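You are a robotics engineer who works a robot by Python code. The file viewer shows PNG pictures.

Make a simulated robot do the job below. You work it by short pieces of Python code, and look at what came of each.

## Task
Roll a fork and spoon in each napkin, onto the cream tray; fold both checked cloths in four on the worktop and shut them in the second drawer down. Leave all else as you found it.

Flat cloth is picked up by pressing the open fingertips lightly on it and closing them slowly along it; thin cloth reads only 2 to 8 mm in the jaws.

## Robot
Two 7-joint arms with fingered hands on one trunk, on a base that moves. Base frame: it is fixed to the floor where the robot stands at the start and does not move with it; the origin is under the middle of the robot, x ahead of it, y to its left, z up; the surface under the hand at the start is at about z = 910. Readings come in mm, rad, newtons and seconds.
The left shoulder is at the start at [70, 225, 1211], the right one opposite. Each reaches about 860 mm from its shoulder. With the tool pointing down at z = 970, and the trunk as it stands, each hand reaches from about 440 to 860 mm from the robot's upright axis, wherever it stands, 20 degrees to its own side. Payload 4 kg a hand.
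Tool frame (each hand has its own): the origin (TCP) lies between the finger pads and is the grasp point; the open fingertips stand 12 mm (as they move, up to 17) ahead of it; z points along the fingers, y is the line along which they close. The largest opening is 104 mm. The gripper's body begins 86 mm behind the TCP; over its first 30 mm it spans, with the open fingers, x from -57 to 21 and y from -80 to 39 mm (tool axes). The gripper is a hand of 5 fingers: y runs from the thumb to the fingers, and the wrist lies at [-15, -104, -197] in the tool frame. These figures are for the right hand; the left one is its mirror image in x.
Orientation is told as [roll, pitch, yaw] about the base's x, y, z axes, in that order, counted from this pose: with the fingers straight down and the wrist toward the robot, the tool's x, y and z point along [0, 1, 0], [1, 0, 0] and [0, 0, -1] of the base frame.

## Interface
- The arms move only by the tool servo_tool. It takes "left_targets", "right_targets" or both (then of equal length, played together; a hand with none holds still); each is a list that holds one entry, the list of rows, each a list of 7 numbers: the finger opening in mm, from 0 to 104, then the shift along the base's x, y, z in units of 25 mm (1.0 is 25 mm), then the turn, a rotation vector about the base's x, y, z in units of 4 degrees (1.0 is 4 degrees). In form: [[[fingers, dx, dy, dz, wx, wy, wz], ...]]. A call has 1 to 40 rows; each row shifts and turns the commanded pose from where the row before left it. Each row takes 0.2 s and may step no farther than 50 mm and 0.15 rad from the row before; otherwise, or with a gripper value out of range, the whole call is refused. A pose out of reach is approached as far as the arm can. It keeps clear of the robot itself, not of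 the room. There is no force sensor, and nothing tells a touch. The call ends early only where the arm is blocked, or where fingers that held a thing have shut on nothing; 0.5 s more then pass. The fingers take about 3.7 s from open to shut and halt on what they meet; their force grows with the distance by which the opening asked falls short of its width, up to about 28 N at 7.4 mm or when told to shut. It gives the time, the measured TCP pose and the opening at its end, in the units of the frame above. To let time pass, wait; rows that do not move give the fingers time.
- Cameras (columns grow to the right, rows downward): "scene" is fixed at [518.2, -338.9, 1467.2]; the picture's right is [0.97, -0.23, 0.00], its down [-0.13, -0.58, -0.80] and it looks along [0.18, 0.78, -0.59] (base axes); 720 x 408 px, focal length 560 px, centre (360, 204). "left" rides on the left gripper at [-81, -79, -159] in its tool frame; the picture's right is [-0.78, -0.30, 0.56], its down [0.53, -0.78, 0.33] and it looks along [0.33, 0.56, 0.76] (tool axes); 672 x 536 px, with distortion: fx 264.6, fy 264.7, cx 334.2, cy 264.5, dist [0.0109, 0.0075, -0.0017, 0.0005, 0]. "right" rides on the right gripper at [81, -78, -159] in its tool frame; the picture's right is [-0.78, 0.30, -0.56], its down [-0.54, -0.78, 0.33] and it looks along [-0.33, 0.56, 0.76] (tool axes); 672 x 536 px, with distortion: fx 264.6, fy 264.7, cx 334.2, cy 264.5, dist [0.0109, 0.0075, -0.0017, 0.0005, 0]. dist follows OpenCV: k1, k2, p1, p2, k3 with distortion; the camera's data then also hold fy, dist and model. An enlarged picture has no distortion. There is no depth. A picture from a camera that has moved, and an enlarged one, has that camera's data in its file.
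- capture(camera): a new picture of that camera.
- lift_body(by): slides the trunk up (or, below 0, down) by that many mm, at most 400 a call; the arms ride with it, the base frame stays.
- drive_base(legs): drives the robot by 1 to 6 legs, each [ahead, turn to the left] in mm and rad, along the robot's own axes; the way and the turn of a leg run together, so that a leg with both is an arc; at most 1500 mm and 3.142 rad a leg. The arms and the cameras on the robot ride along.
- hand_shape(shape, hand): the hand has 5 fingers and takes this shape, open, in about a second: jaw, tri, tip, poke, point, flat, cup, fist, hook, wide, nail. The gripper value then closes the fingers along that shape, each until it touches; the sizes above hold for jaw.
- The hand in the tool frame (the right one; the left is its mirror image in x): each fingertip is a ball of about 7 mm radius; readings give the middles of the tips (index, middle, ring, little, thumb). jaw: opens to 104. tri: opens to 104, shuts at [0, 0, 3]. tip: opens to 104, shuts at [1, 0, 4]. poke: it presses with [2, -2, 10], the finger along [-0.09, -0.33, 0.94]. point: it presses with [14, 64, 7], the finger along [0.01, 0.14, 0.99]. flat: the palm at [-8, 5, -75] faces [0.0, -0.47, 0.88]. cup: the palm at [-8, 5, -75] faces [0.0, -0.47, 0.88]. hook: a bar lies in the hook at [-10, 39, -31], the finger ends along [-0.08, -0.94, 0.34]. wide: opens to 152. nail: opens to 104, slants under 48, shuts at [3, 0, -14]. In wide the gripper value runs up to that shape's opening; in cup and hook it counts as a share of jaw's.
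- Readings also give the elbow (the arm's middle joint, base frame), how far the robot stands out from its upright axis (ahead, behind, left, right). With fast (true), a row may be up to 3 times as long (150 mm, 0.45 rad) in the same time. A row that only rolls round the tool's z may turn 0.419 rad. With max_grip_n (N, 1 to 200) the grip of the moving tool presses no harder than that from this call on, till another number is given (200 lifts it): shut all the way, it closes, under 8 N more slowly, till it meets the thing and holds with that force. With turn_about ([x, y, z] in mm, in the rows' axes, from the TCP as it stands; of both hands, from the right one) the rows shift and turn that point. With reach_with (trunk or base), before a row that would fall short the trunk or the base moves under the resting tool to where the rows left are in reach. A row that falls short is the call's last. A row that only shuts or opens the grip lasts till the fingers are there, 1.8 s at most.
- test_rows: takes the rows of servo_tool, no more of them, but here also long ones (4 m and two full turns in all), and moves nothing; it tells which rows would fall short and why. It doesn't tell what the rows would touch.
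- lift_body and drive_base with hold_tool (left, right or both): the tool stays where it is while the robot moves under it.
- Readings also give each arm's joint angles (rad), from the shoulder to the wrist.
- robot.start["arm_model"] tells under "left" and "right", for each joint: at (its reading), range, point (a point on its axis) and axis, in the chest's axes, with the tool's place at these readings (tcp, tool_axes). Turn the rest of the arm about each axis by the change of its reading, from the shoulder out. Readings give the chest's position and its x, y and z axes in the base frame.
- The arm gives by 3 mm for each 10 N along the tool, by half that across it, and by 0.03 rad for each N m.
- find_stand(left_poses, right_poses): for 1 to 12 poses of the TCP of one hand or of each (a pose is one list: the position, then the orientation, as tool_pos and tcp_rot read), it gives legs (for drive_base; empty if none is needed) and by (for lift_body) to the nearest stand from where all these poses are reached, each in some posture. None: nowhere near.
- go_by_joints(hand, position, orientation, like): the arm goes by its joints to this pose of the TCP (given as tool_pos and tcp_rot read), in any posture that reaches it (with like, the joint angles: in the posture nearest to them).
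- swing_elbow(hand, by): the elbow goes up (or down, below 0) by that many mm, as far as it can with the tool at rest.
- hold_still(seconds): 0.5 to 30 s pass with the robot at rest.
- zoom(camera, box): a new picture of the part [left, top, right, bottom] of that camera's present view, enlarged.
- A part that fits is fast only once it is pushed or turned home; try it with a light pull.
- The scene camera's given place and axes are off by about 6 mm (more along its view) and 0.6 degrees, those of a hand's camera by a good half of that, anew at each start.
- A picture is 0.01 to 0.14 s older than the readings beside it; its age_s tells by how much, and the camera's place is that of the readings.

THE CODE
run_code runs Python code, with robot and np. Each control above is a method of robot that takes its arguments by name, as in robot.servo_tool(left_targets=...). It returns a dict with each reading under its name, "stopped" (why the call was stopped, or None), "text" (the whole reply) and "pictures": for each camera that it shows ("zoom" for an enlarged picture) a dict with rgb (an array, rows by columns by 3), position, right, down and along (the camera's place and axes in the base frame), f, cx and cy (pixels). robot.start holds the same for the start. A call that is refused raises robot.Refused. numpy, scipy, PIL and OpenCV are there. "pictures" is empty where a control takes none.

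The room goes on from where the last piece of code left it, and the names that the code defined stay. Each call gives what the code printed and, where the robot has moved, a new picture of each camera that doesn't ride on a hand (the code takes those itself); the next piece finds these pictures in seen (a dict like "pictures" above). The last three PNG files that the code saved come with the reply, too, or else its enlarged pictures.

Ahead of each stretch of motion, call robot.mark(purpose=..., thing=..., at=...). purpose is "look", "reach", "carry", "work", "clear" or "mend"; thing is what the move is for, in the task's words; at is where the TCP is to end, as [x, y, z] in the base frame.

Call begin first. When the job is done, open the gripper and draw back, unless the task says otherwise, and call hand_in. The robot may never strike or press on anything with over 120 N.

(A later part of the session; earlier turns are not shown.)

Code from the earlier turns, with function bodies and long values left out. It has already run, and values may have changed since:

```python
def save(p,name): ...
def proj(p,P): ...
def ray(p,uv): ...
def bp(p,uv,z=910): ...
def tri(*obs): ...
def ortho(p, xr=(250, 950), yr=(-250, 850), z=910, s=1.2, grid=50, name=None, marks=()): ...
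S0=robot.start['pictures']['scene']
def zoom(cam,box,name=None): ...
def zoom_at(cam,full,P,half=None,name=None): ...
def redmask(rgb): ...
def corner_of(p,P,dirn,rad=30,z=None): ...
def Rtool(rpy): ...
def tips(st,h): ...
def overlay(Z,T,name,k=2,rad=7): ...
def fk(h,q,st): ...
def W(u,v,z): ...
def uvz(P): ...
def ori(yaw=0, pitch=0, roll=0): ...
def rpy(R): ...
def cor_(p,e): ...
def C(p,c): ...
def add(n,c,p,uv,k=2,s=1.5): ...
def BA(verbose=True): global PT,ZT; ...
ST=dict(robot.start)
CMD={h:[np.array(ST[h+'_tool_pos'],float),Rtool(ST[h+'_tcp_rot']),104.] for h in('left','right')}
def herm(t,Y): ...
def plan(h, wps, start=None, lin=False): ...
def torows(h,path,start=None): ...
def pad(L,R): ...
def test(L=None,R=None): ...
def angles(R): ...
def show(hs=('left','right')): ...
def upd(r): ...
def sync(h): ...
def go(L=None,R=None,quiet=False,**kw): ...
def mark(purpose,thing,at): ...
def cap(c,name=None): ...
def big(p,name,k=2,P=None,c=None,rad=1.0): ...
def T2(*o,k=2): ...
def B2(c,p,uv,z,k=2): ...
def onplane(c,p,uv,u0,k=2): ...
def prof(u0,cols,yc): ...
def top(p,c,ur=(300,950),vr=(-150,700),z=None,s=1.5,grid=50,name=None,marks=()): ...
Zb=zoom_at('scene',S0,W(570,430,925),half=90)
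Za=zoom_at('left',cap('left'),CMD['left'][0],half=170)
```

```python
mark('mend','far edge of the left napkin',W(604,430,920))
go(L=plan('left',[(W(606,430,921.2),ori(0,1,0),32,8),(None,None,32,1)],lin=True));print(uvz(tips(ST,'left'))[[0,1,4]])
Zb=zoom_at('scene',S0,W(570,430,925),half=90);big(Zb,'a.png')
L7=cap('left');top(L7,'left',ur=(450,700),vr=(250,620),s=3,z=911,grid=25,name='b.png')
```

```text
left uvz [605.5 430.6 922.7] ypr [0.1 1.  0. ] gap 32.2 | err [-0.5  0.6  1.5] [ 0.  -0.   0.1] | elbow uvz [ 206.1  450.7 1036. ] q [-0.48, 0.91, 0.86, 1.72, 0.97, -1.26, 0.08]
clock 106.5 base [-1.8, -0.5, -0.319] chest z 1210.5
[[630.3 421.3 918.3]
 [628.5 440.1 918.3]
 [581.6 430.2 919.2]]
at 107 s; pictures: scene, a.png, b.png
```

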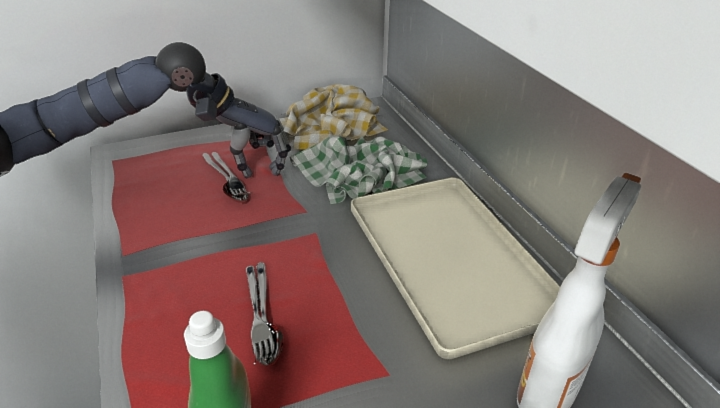

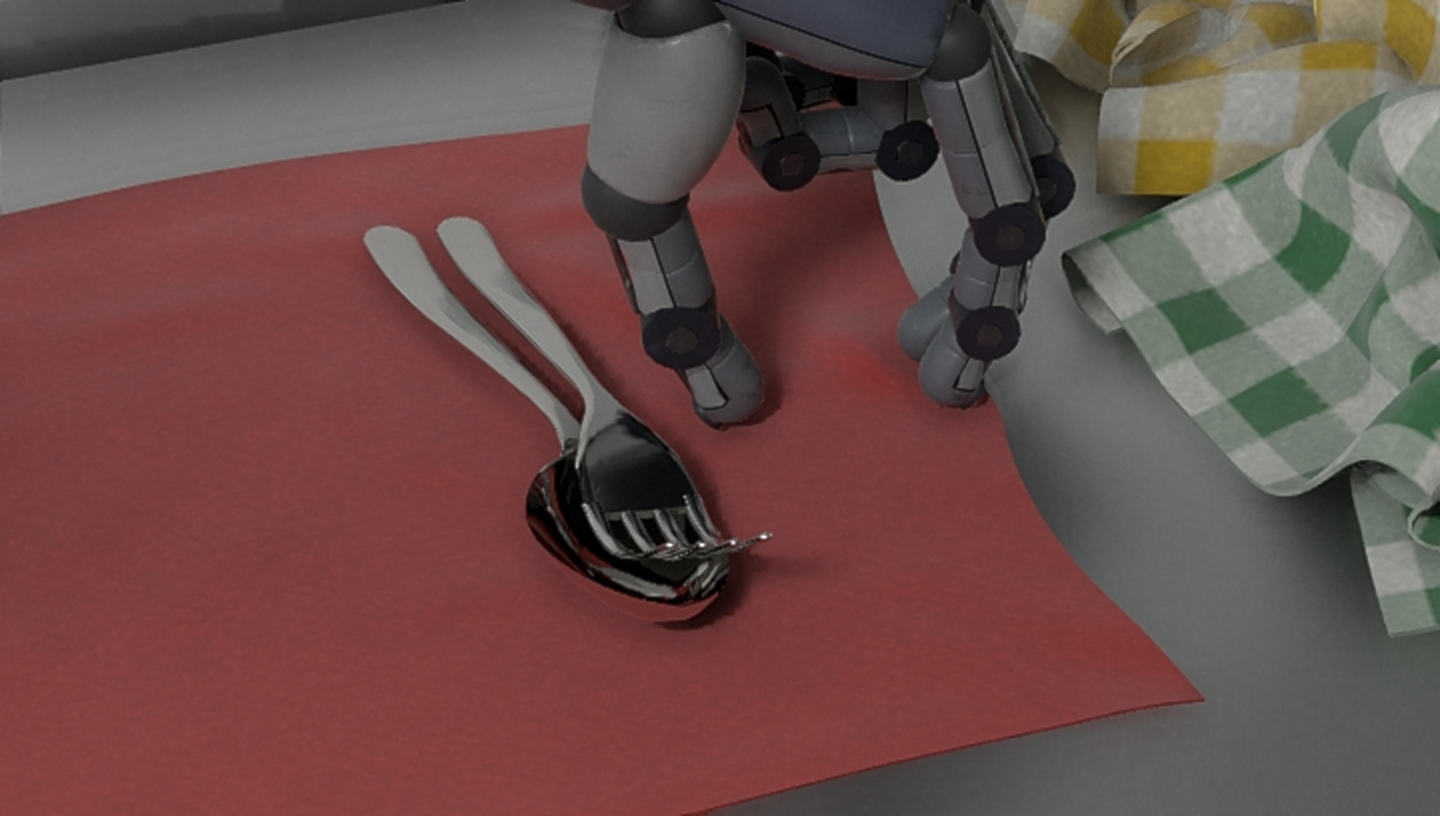

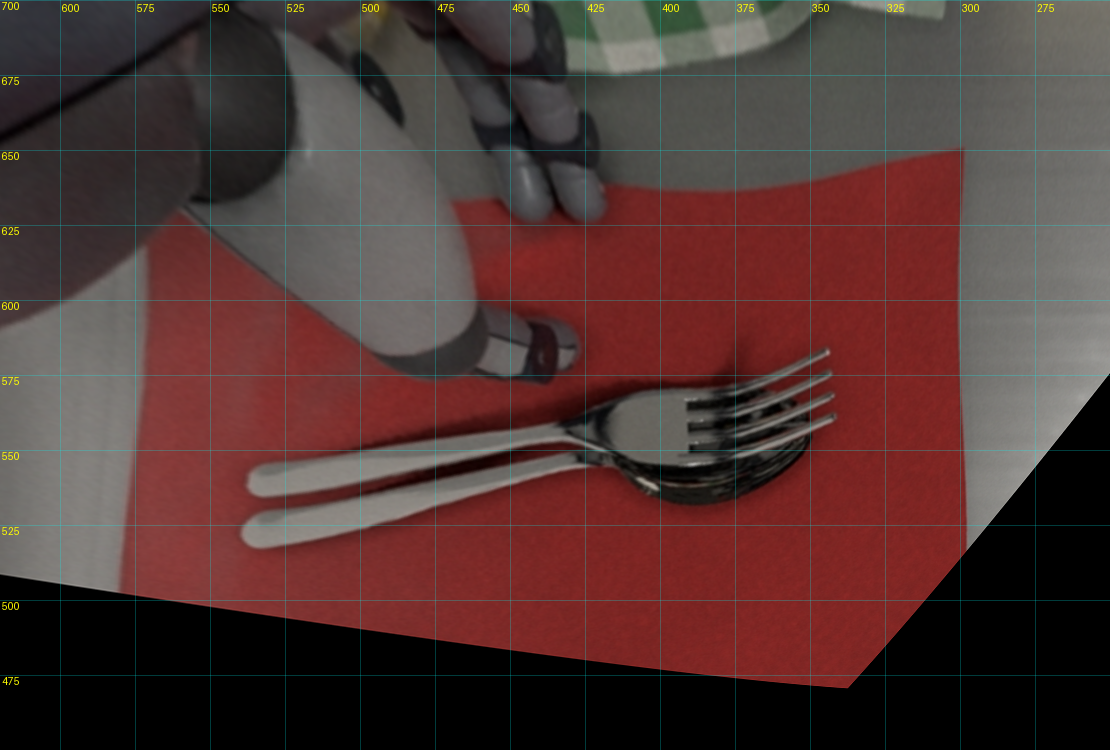

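```python
mark('work','pinch the far edge of the left napkin',W(590,430,921))
go(L=plan('left',[(W(606,430,919),ori(0,-3,0),32,2)]),max_grip_n=16);print(uvz(tips(ST,'left'))[[0,1,4]])
go(L=plan('left',[(W(598,430,919),ori(0,-4,0),16,4)],lin=True));print(uvz(tips(ST,'left'))[[0,1,4]])
Zb=zoom_at('scene',S0,W(580,430,925),half=70);big(Zb,'a.png')
```

```text
left uvz [605.2 430.8 922.8] ypr [ 0.1 -3.1  0.1] gap 33.8 | err [-0.8  0.8  3.8] [ 0.1 -0.1  0.1] | elbow uvz [ 192.5  446.4 1027. ] q [-0.5, 0.87, 0.89, 1.76, 0.95, -1.19, 0.06]
clock 107.4 base [-1.8, -0.5, -0.319] chest z 1210.4
[[628.3 422.3 919.7]
 [628.3 440.4 920.1]
 [581.5 430.4 917.6]]
left uvz [597.9 429.9 920.1] ypr [ 0.1 -3.9 -0.2] gap 14.0 | err [-0.1 -0.1  1.1] [-0.2  0.1  0.1] | elbow uvz [ 182.   443.7 1021. ] q [-0.52, 0.83, 0.91, 1.79, 0.95, -1.18, 0.05]
clock 108.6 base [-1.8, -0.5, -0.319] chest z 1210.4
[[608.3 422.2 918.1]
 [606.2 439.2 920.5]
 [597.6 427.4 922.8]]
at 109 s; pictures: scene, a.png
```

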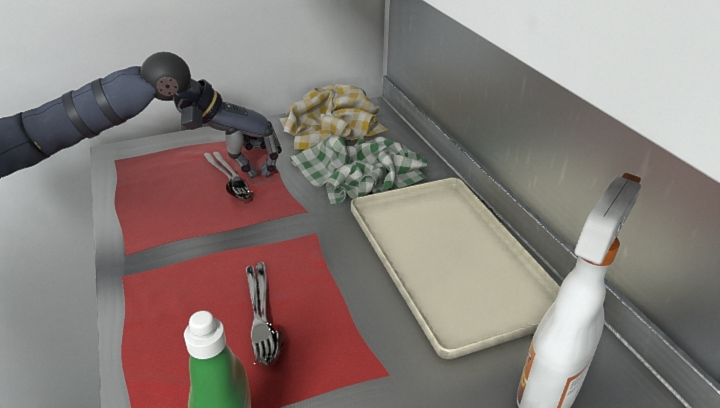

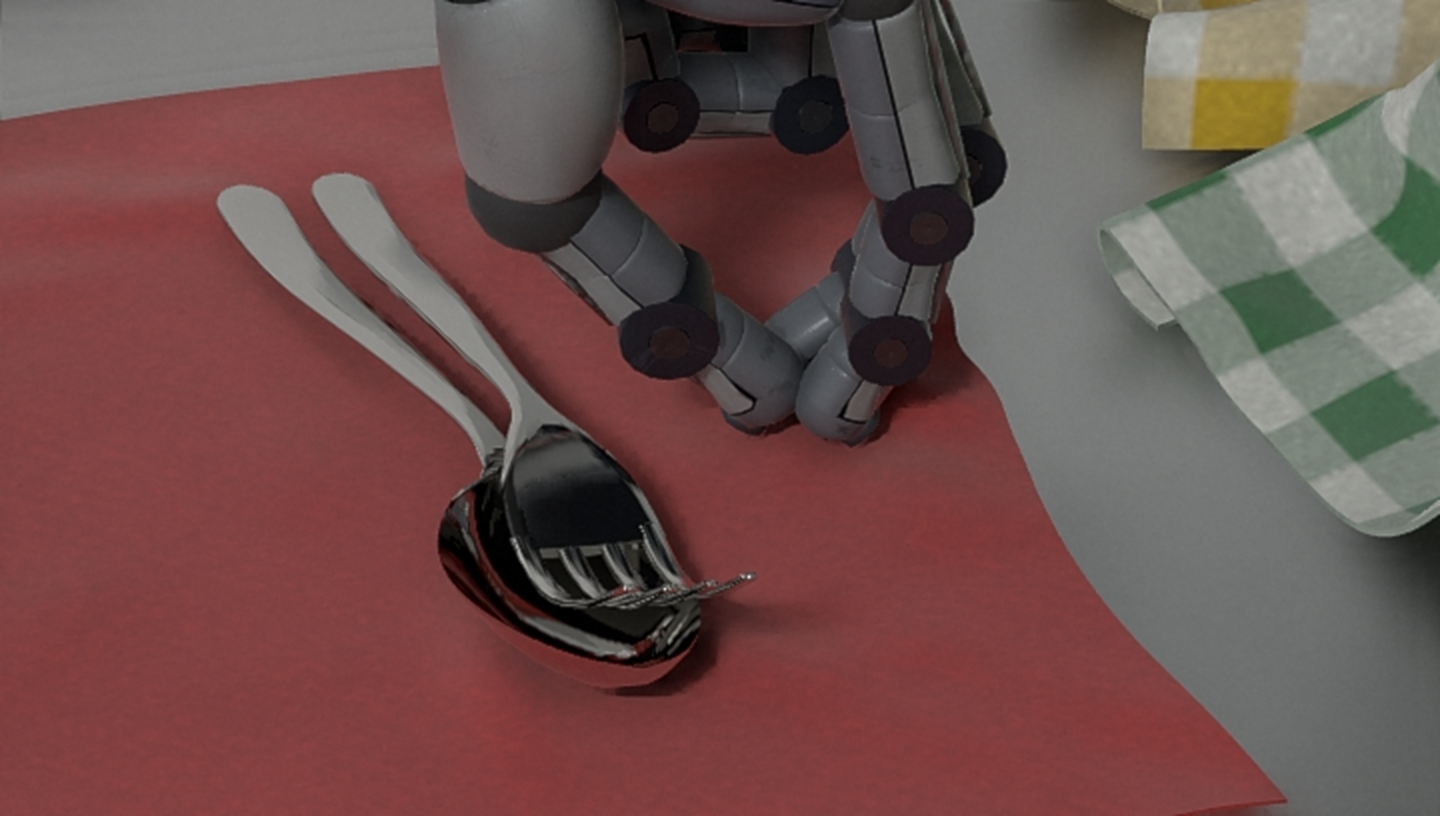

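```python
mark('mend','far edge of the left napkin',W(602,445,922))
go(L=plan('left',[(W(600,432,929),ori(0,-2,0),20,2),(W(603,445,930),ori(0,-1,0),46,5)]),max_grip_n=200);print(uvz(tips(ST,'left'))[[0,1,4]])
Zb=zoom_at('scene',S0,W(570,430,925),half=90);big(Zb,'a.png')
L7=cap('left');top(L7,'left',ur=(450,700),vr=(250,620),s=3,z=912,grid=25,name='b.png')
```

```text
left uvz [603.1 444.6 931.4] ypr [ 0.1 -1.1  0.2] gap 43.0 | err [ 0.1 -0.4  1.4] [ 0.2 -0.1  0.1] | elbow uvz [ 198.2  451.7 1036. ] q [-0.51, 0.9, 0.92, 1.72, 0.99, -1.24, 0.03]
clock 110.5 base [-1.8, -0.5, -0.319] chest z 1210.4
[[633.6 435.7 927.6]
 [633.7 453.7 926.9]
 [572.5 444.8 927.9]]
at 110 s; pictures: scene, a.png, b.png
```

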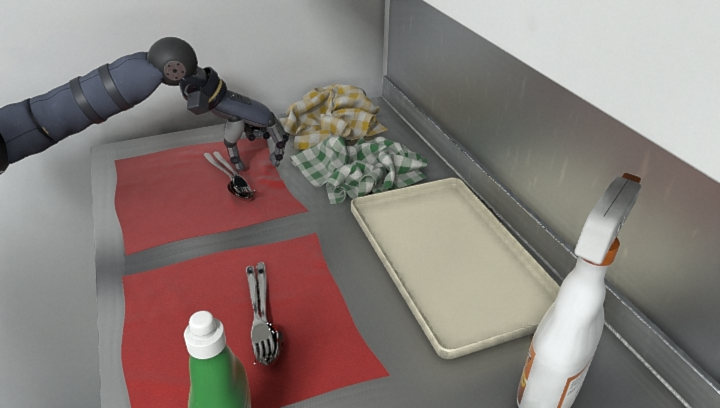

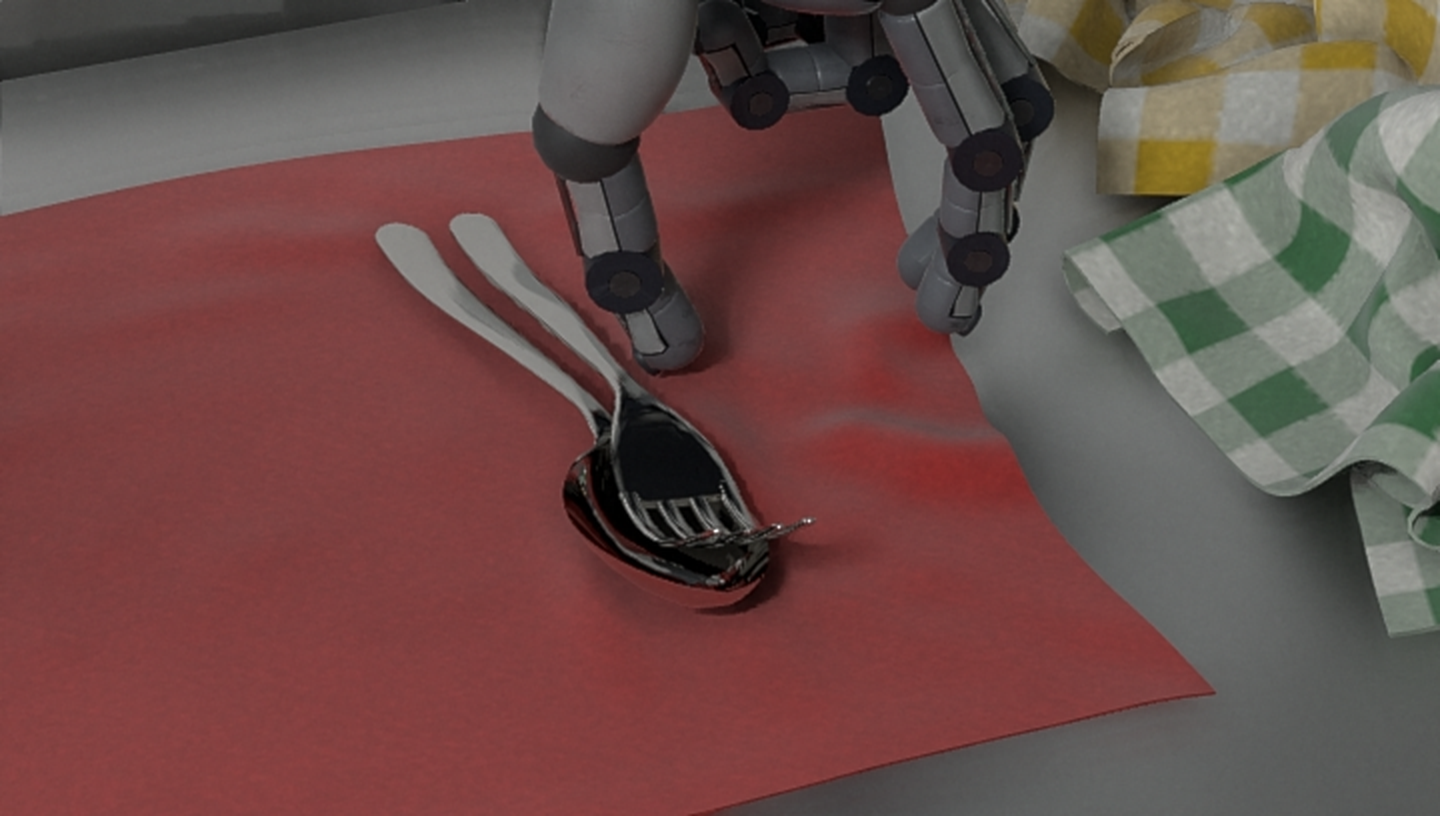

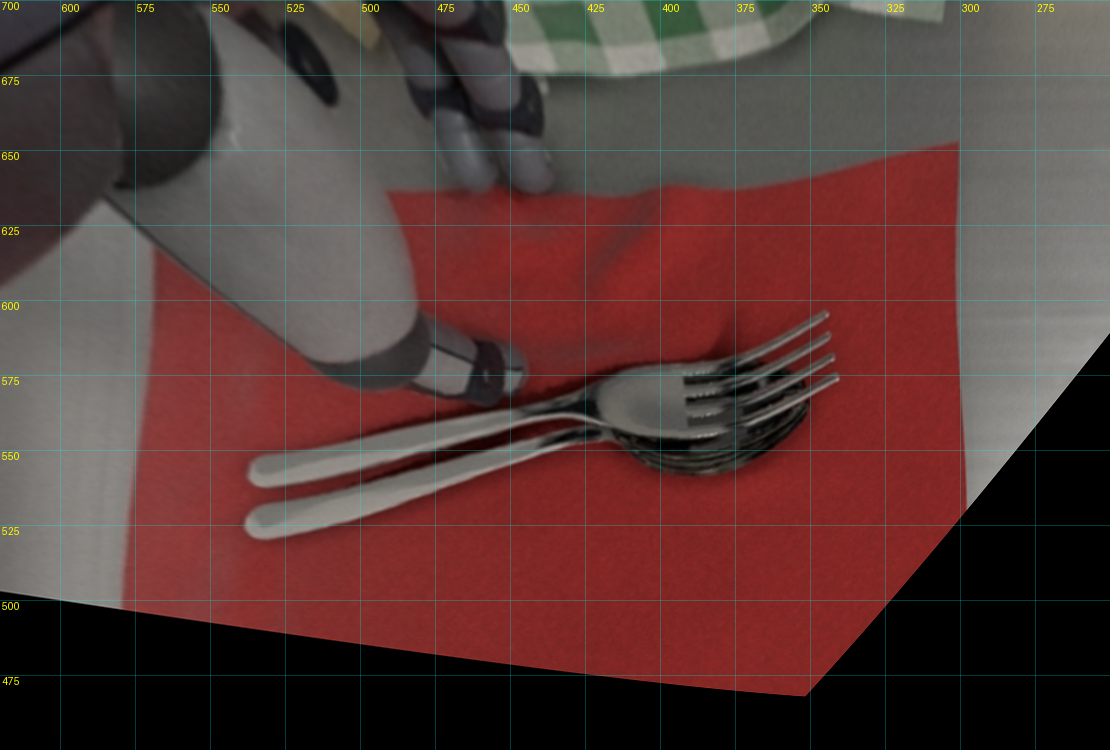

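```python
ZT=911.0
CMD['left'][0]=CMD['left'][0]+[0,0,1.2]
mark('work','pinch the far edge of the left napkin',W(580,443,921))
go(L=plan('left',[(W(598,443,921.2),ori(0,-1.2,0),46,3)]));print(uvz(tips(ST,'left'))[[0,1,4]])
go(L=plan('left',[(W(588,443,921.2),ori(0,-1.5,0),22,6)],lin=True));print(uvz(tips(ST,'left'))[[0,1,4]])
Zb=zoom_at('scene',S0,W(580,430,925),half=70);big(Zb,'a.png')
```

```text
left uvz [597.6 443.  922.4] ypr [ 0.1 -1.1  0.2] gap 43.2 | err [-0.4 -0.   1.2] [0.2 0.1 0.1] | elbow uvz [ 191.8  449.5 1031. ] q [-0.52, 0.87, 0.92, 1.73, 0.98, -1.22, 0.03]
clock 111.4 base [-1.8, -0.5, -0.319] chest z 1210.4
[[628.1 434.  918.6]
 [628.2 452.  917.9]
 [567.1 443.2 918.9]]
left uvz [588.2 443.  921.9] ypr [ 0.1 -1.5  0.1] gap 19.6 | err [ 0.2 -0.   0.7] [0.1 0.  0.1] | elbow uvz [ 181.4  446.8 1026. ] q [-0.54, 0.84, 0.95, 1.76, 0.98, -1.23, 0.02]
clock 113.0 base [-1.8, -0.5, -0.319] chest z 1210.4
[[604.8 433.2 919.5]
 [604.5 452.  919. ]
 [572.1 442.9 918.9]]
at 113 s; pictures: scene, a.png
```

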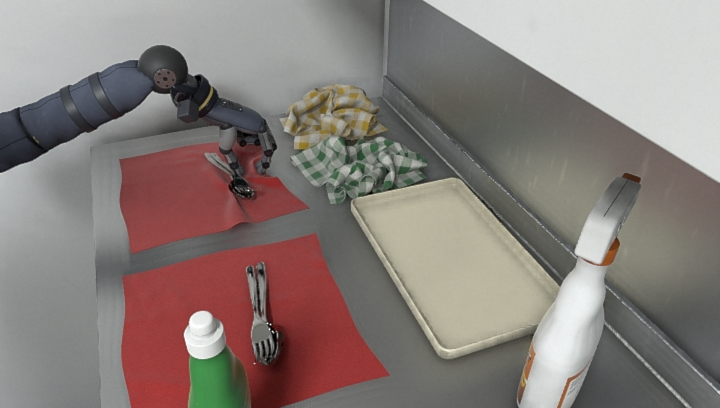

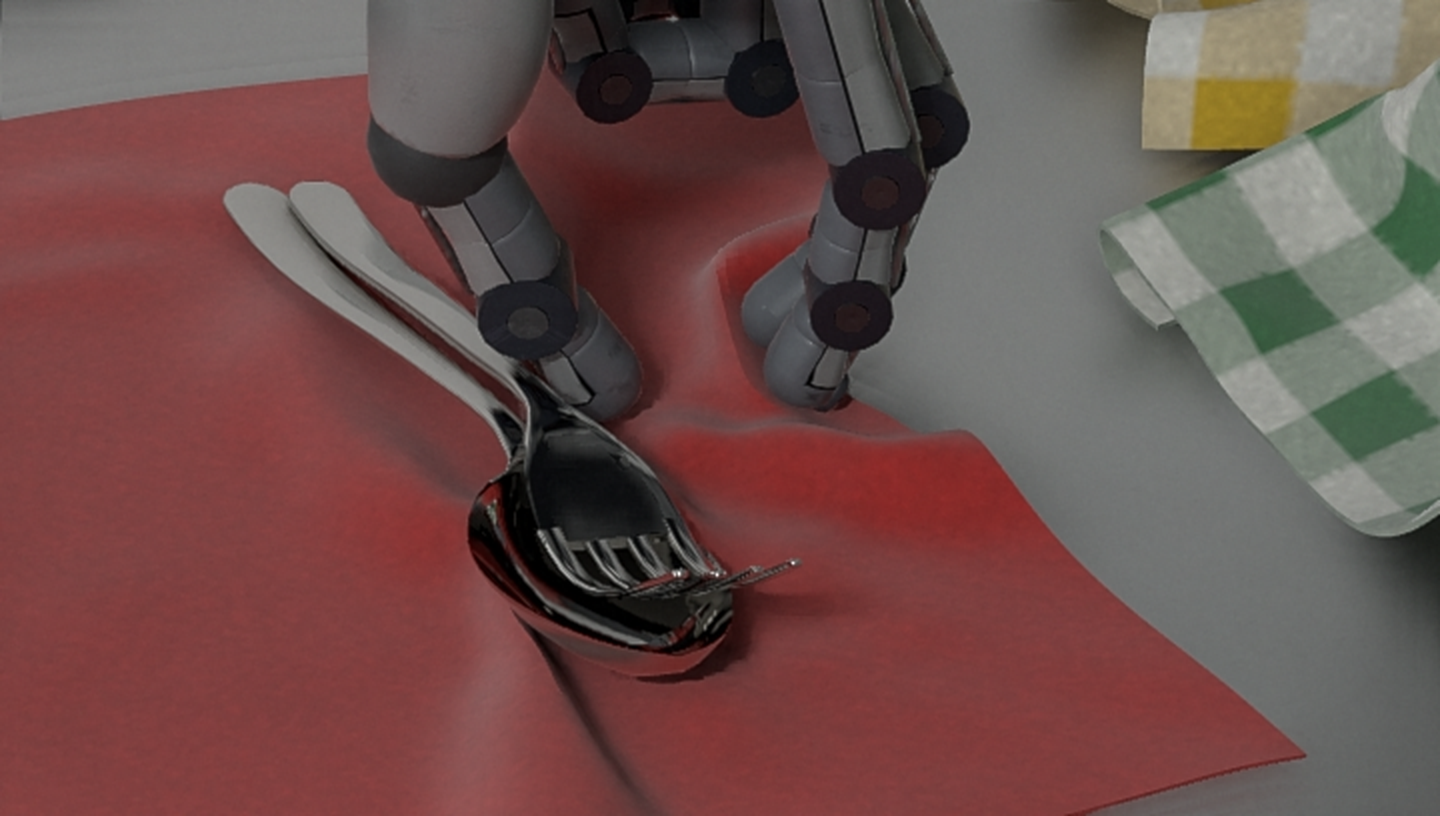

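```python
go(L=plan('left',[(W(583,443,921.2),ori(0,-2,0),0,5),(None,None,0,2)],lin=True));print(ST['left_fingertips'])
Zb=zoom_at('scene',S0,W(580,430,925),half=70);big(Zb,'a.png')
Za=zoom_at('left',cap('left'),CMD['left'][0],half=120);big(Za,'b.png')
```

```text
STOPPED stopped in row 7 (left hand): the held thing left the tool; the commanded pose is now the measured one
clock: 115.8
left_tool_pos: [522.1, 512.9, 922.5]
left_tcp_rot: [-0.002, -0.033, 0.127]
left_finger_gap: 0.0
left_shape: tri
left_fingertips: [[-12.0, 7.1, 5.3], [10.2, -5.1, -0.7], [24.6, -6.9, -55.4], [35.9, -7.2, -62.5], [-2.0, 16.2, -5.5]]
left_joint angles: [-0.552, 0.822, 0.965, 1.784, 0.979, -1.23, 0.014]
left_elbow: [118.0, 464.0, 1024.0]
right_tool_pos: [357.2, -339.2, 1109.8]
right_tcp_rot: [-0.002, 0.002, 0.417]
right_finger_gap: 103.7
right_shape: jaw
right_fingertips: [[6.6, 58.2, 2.2], [-11.1, 58.4, 3.9], [-27.9, 59.1, -0.5], [-42.5, 57.5, -19.0], [-0.3, -58.9, 1.8]]
right_joint angles: [1.435, 1.206, -1.065, 2.19, -1.553, 1.285, -2.876]
right_elbow: [31.0, -564.0, 1202.0]
left joints allow a turn about the tool's z of: [2.967, -2.793]
trunk travel left (down, up): [-705.0, 235.0]
robot x, y, heading: [-1.8, -0.5, -0.319]
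stands out: [530.0, 270.0, 710.0, 600.0]
chest position: [-0.3, -0.3, 1210.4]
chest axes: [[0.9507, -0.3101, 0.0002], [0.3101, 0.9507, 0.0004], [-0.0003, -0.0003, 1.0]]
stopped in row 7 (left hand): the held thing left the tool; the commanded pose is now the measured one
left uvz [582.3 443.4 922.5] ypr [ 0.1 -1.9 -0.1] gap 0.0 | err [-0.7  0.4  1.3] [-0.1  0.1  0.1] | elbow uvz [ 175.2  445.6 1024. ] q [-0.55, 0.82, 0.96, 1.78, 0.98, -1.23, 0.01]
right uvz [ 311.9 -381.3 1109.8] ypr [16.7  0.1 -0.1] gap 103.7 | err [-0.3  0.2  0.3] [0. 0. 0.] | elbow uvz [ -39.9 -563.4 1202. ] q [1.44, 1.21, -1.06, 2.19, -1.55, 1.28, -2.88]
clock 115.8 base [-1.8, -0.5, -0.319] chest z 1210.4
Traceback (most recent call last):
  File "code49", line 1, in <module>
    go(L=plan('left',[(W(583,443,921.2),ori(0,-2,0),0,5),(None,None,0,2)],lin=True));print(ST['left_fingertips'])
    ~~^^^^^^^^^^^^^^^^^^^^^^^^^^^^^^^^^^^^^^^^^^^^^^^^^^^^^^^^^^^^^^^^^^^^^^^^^^^^^^
  File "code9", line 58, in go
    print('STOPPED',r['stopped']);print(r['text']);show();raise RuntimeError('stopped')
                                                          ^^^^^^^^^^^^^^^^^^^^^^^^^^^^^
RuntimeError: stopped
at 116 s; pictures: scene
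```

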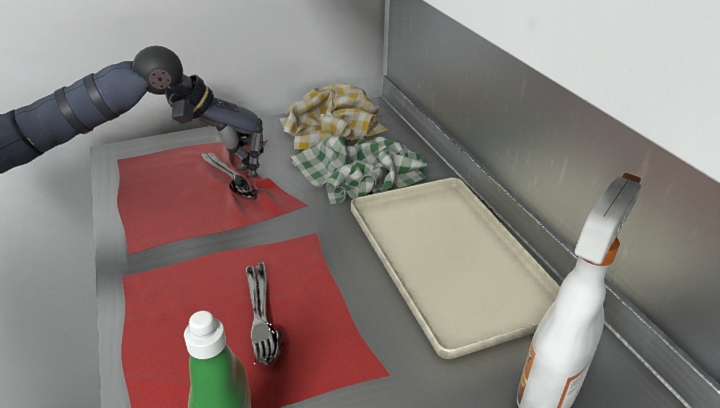

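```python
sync('left');CMD['left'][2]=0
Zb=zoom_at('scene',S0,W(580,430,925),half=70);big(Zb,'a.png')
Za=zoom_at('left',cap('left'),CMD['left'][0],half=140);big(Za,'b.png')
```

```text
at 119 s; pictures: a.png, b.png
```

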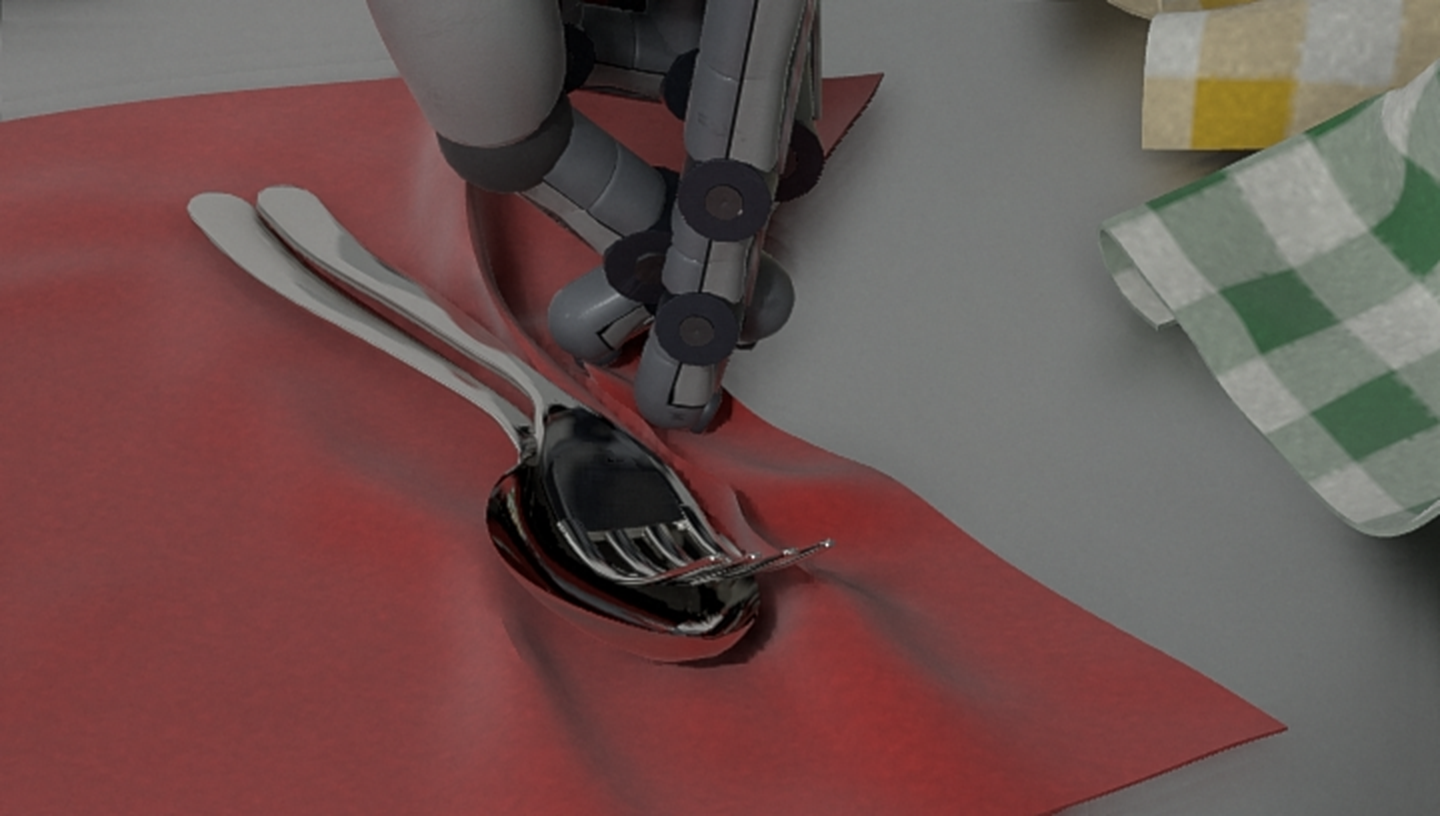

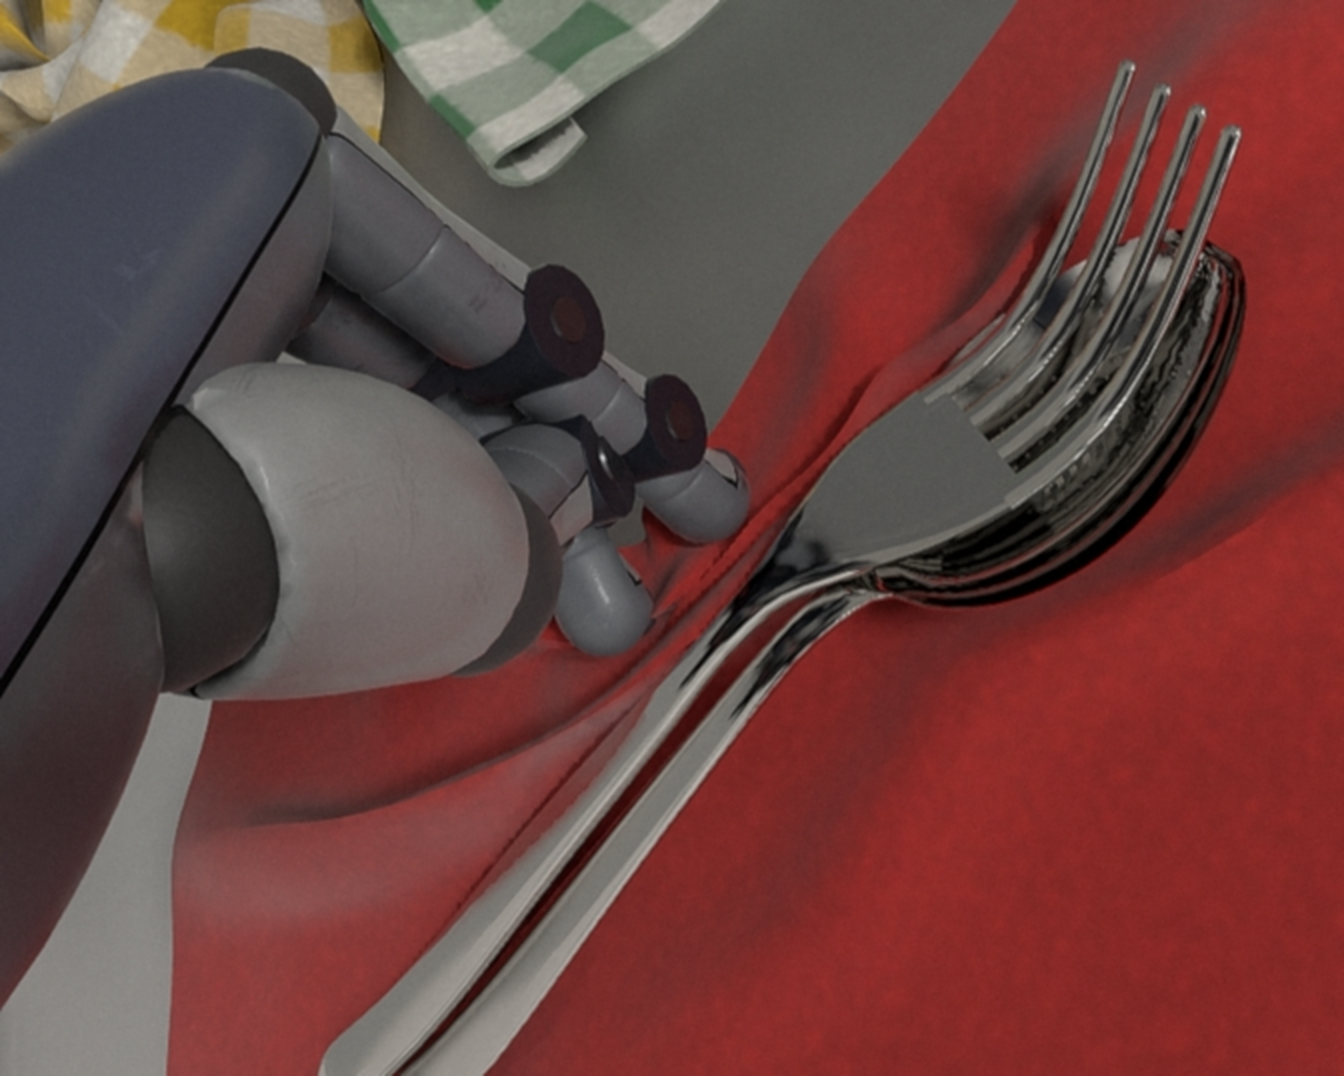

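```python
mark('mend','far right corner of the left napkin',W(615,318,922))
go(L=plan('left',[(W(588,440,945),None,10,3),(W(605,380,965),ori(0,-1,0),40,5)]),quiet=True)
r=robot.hand_shape(shape='jaw',hand='left');upd(r);CMD['left'][2]=104.
go(L=plan('left',[(W(612,320,950),ori(0,-1,0),64,8)]));print(ST['left_fingertips'])
Zb=zoom_at('scene',S0,W(540,410,925),half=130);big(Zb,'a.png')
L7=cap('left');top(L7,'left',ur=(450,750),vr=(200,620),s=3,z=912,grid=25,name='b.png')
top(Zb,'scene',ur=(325,700),vr=(200,620),s=3,z=912,grid=25,name='c.png');
```

```text
left uvz [612.1 320.2 949.3] ypr [ 0.1 -1.   0.1] gap 59.1 | err [ 0.1  0.2 -0.7] [0.1 0.  0.1] | elbow uvz [ 232.7  453.4 1050. ] q [-0.41, 1.0, 0.65, 1.97, 0.84, -1.31, 0.46]
clock 123.7 base [-1.8, -0.5, -0.319] chest z 1210.2
[[-6.2, 36.8, 3.0], [10.8, 38.9, 4.1], [27.0, 39.8, -0.2], [43.3, 42.6, -11.2], [0.7, -35.6, 2.9]]
at 124 s; pictures: scene, a.png, b.png, c.png
```

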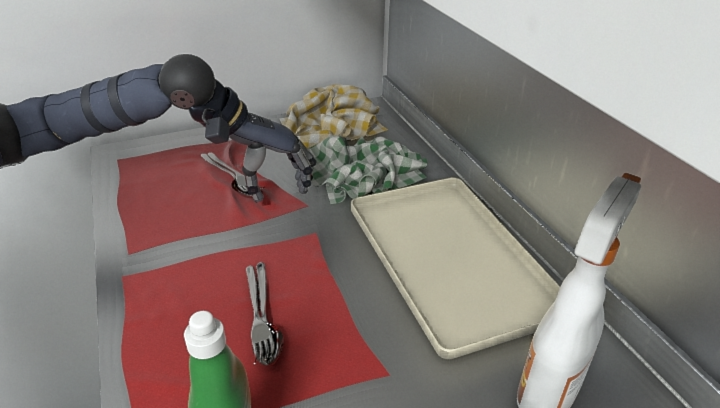

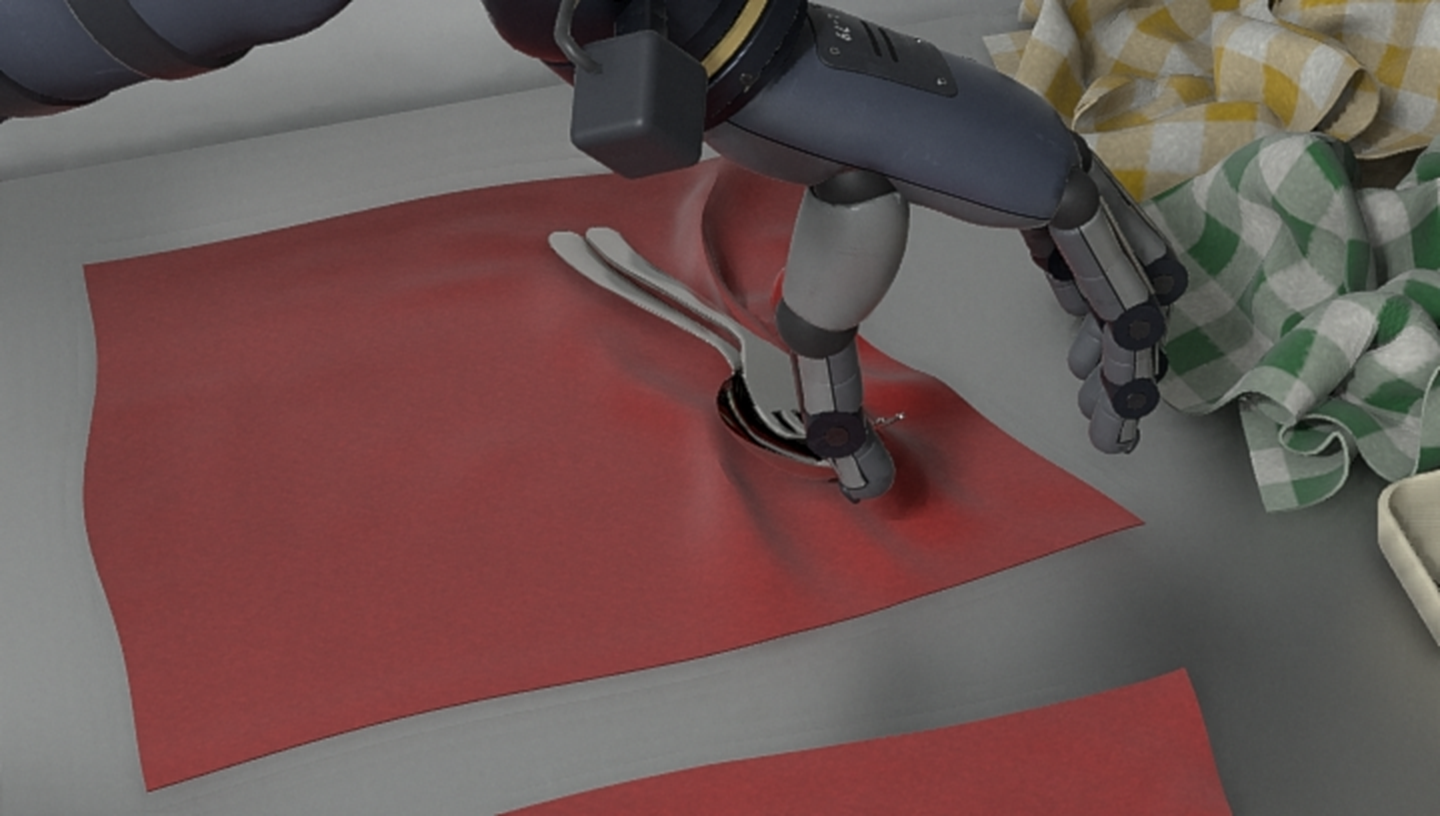

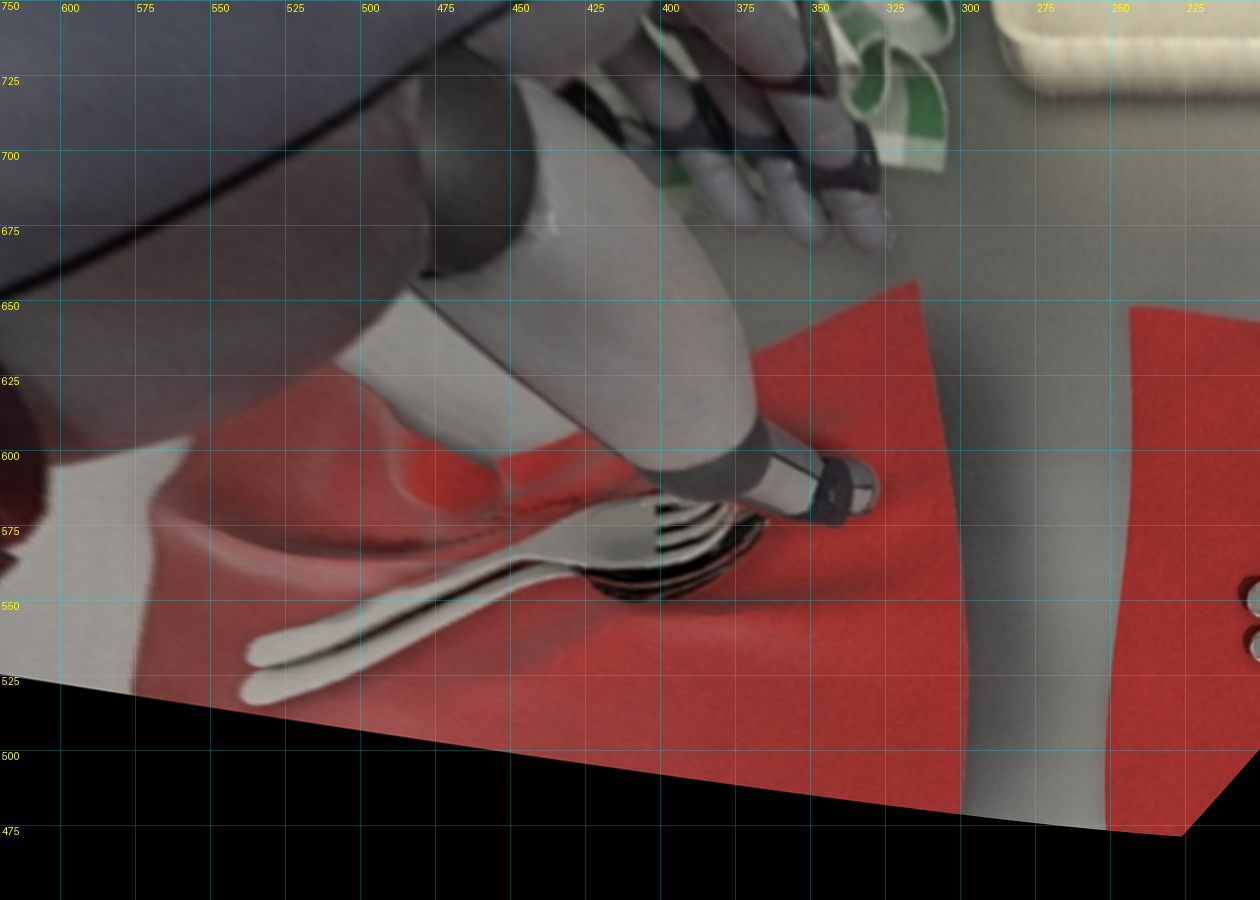

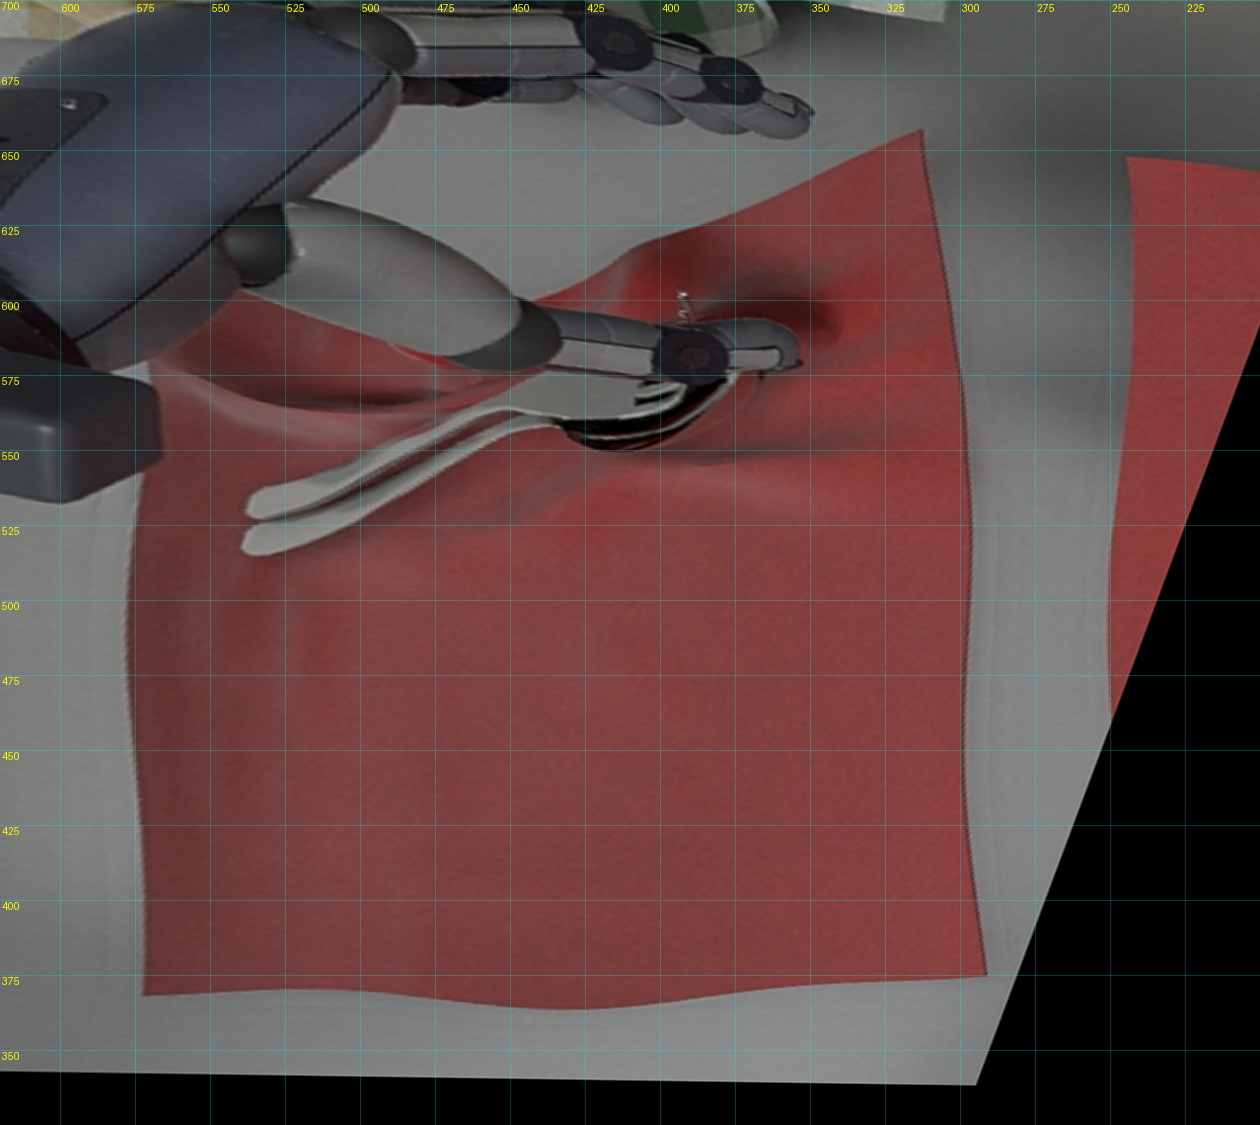

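```python
sync('left')
mark('work','pinch the far right corner of the left napkin',W(608,321,921))
go(L=plan('left',[(W(609,321,932),ori(0,-1.2,0),56,3),(W(609,321,921),None,56,3)]));print(uvz(tips(ST,'left'))[[0,1,4]])
go(L=plan('left',[(W(608,321,921),ori(0,-3,0),14,10)],lin=True));print(uvz(tips(ST,'left'))[[0,1,4]])
Zb=zoom_at('scene',S0,W(600,330,925),half=70);big(Zb,'a.png')
```

```text
left uvz [609.9 321.1 922.6] ypr [ 0.1 -1.2 -0.1] gap 56.1 | err [0.9 0.1 1.6] [-0.1 -0.   0.1] | elbow uvz [ 223.   448.6 1039. ] q [-0.43, 0.96, 0.62, 1.96, 0.8, -1.25, 0.45]
clock 125.6 base [-1.8, -0.5, -0.319] chest z 1210.2
[[645.9 314.6 918.5]
 [645.9 331.1 919.9]
 [573.8 321.9 918.7]]
left uvz [608.7 321.  920.3] ypr [ 0.1 -3.  -0.3] gap 13.8 | err [ 0.7  0.  -0.7] [-0.3 -0.   0.1] | elbow uvz [ 214.7  446.6 1032. ] q [-0.44, 0.92, 0.63, 1.98, 0.77, -1.22, 0.44]
clock 128.2 base [-1.8, -0.5, -0.319] chest z 1210.2
[[618.8 315.8 919.3]
 [619.9 331.4 918.9]
 [609.7 320.5 921.7]]
at 128 s; pictures: scene, a.png
```

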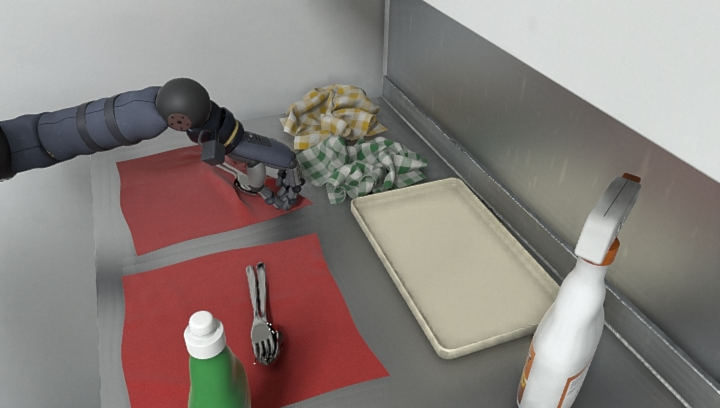

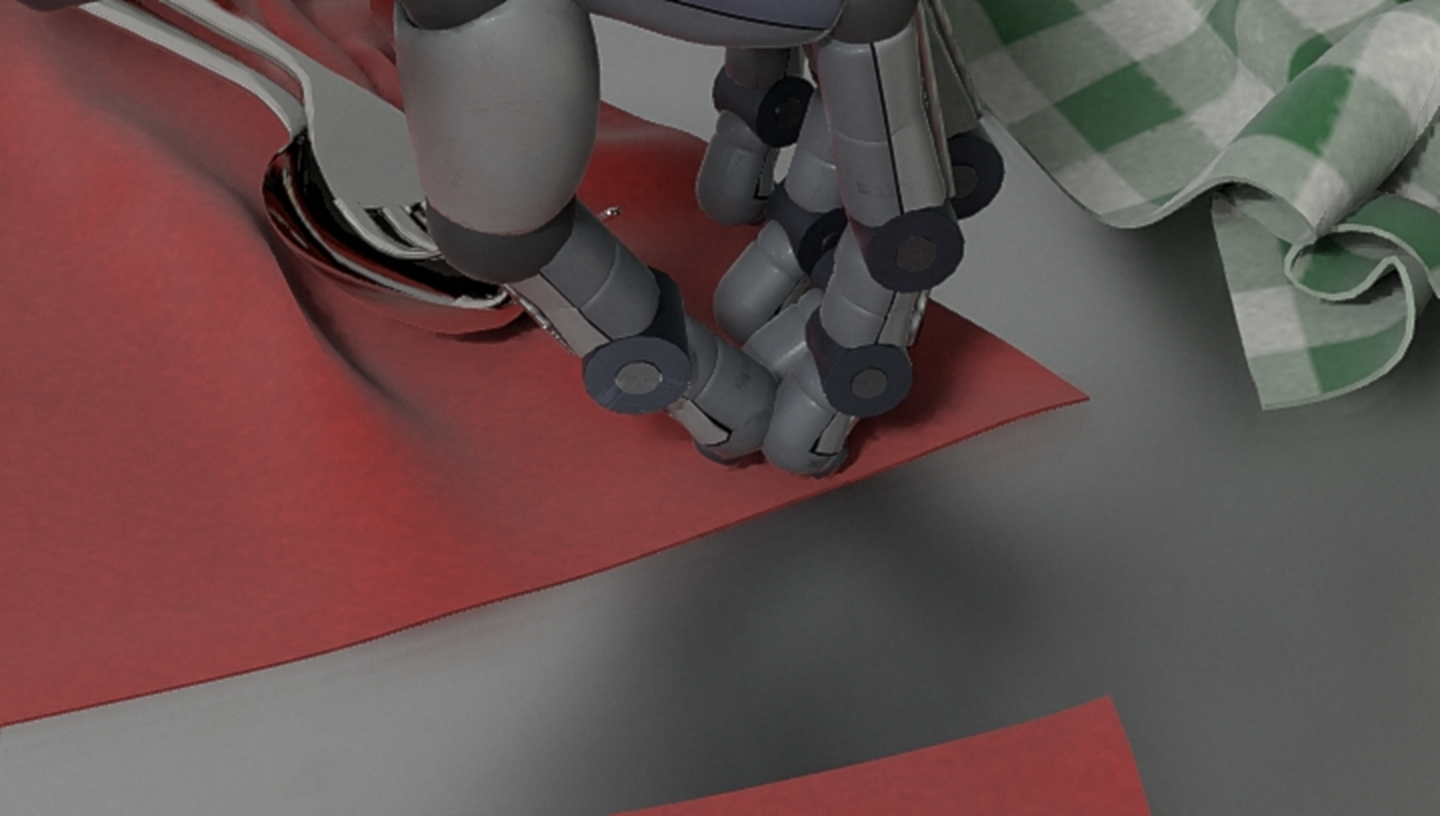

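```python
sync('left')
mark('mend','far right corner of the left napkin',W(628,358,922))
pl=plan('left',[(W(611,323,938),ori(-3,-2,0),25,3),(W(628,358,955),ori(-65,2,0),70,12)])
test(L=pl);go(L=pl);print(ST['left_fingertips'])
Zb=zoom_at('scene',S0,W(590,380,925),half=100);big(Zb,'a.png')
L7=cap('left');top(L7,'left',ur=(450,750),vr=(200,620),s=3,z=912,grid=25,name='b.png',marks=uvz(tips(ST,'left')));
```

```text
every row is in reach
left uvz [627.8 358.2 955.5] ypr [-65.2   1.9   0.1] gap 71.8 | err [-0.2  0.2  0.5] [-0.  -0.2 -0.2] | elbow uvz [ 291.2  462.1 1119. ] q [-0.24, 1.27, 0.47, 1.35, 1.76, -1.4, -1.06]
clock 131.5 base [-1.8, -0.5, -0.319] chest z 1210.3
[[-5.6, 41.3, 3.9], [11.2, 41.9, 4.3], [27.9, 41.6, 1.0], [41.6, 41.5, -12.0], [0.0, -43.4, 3.1]]
at 132 s; pictures: scene, a.png, b.png
```

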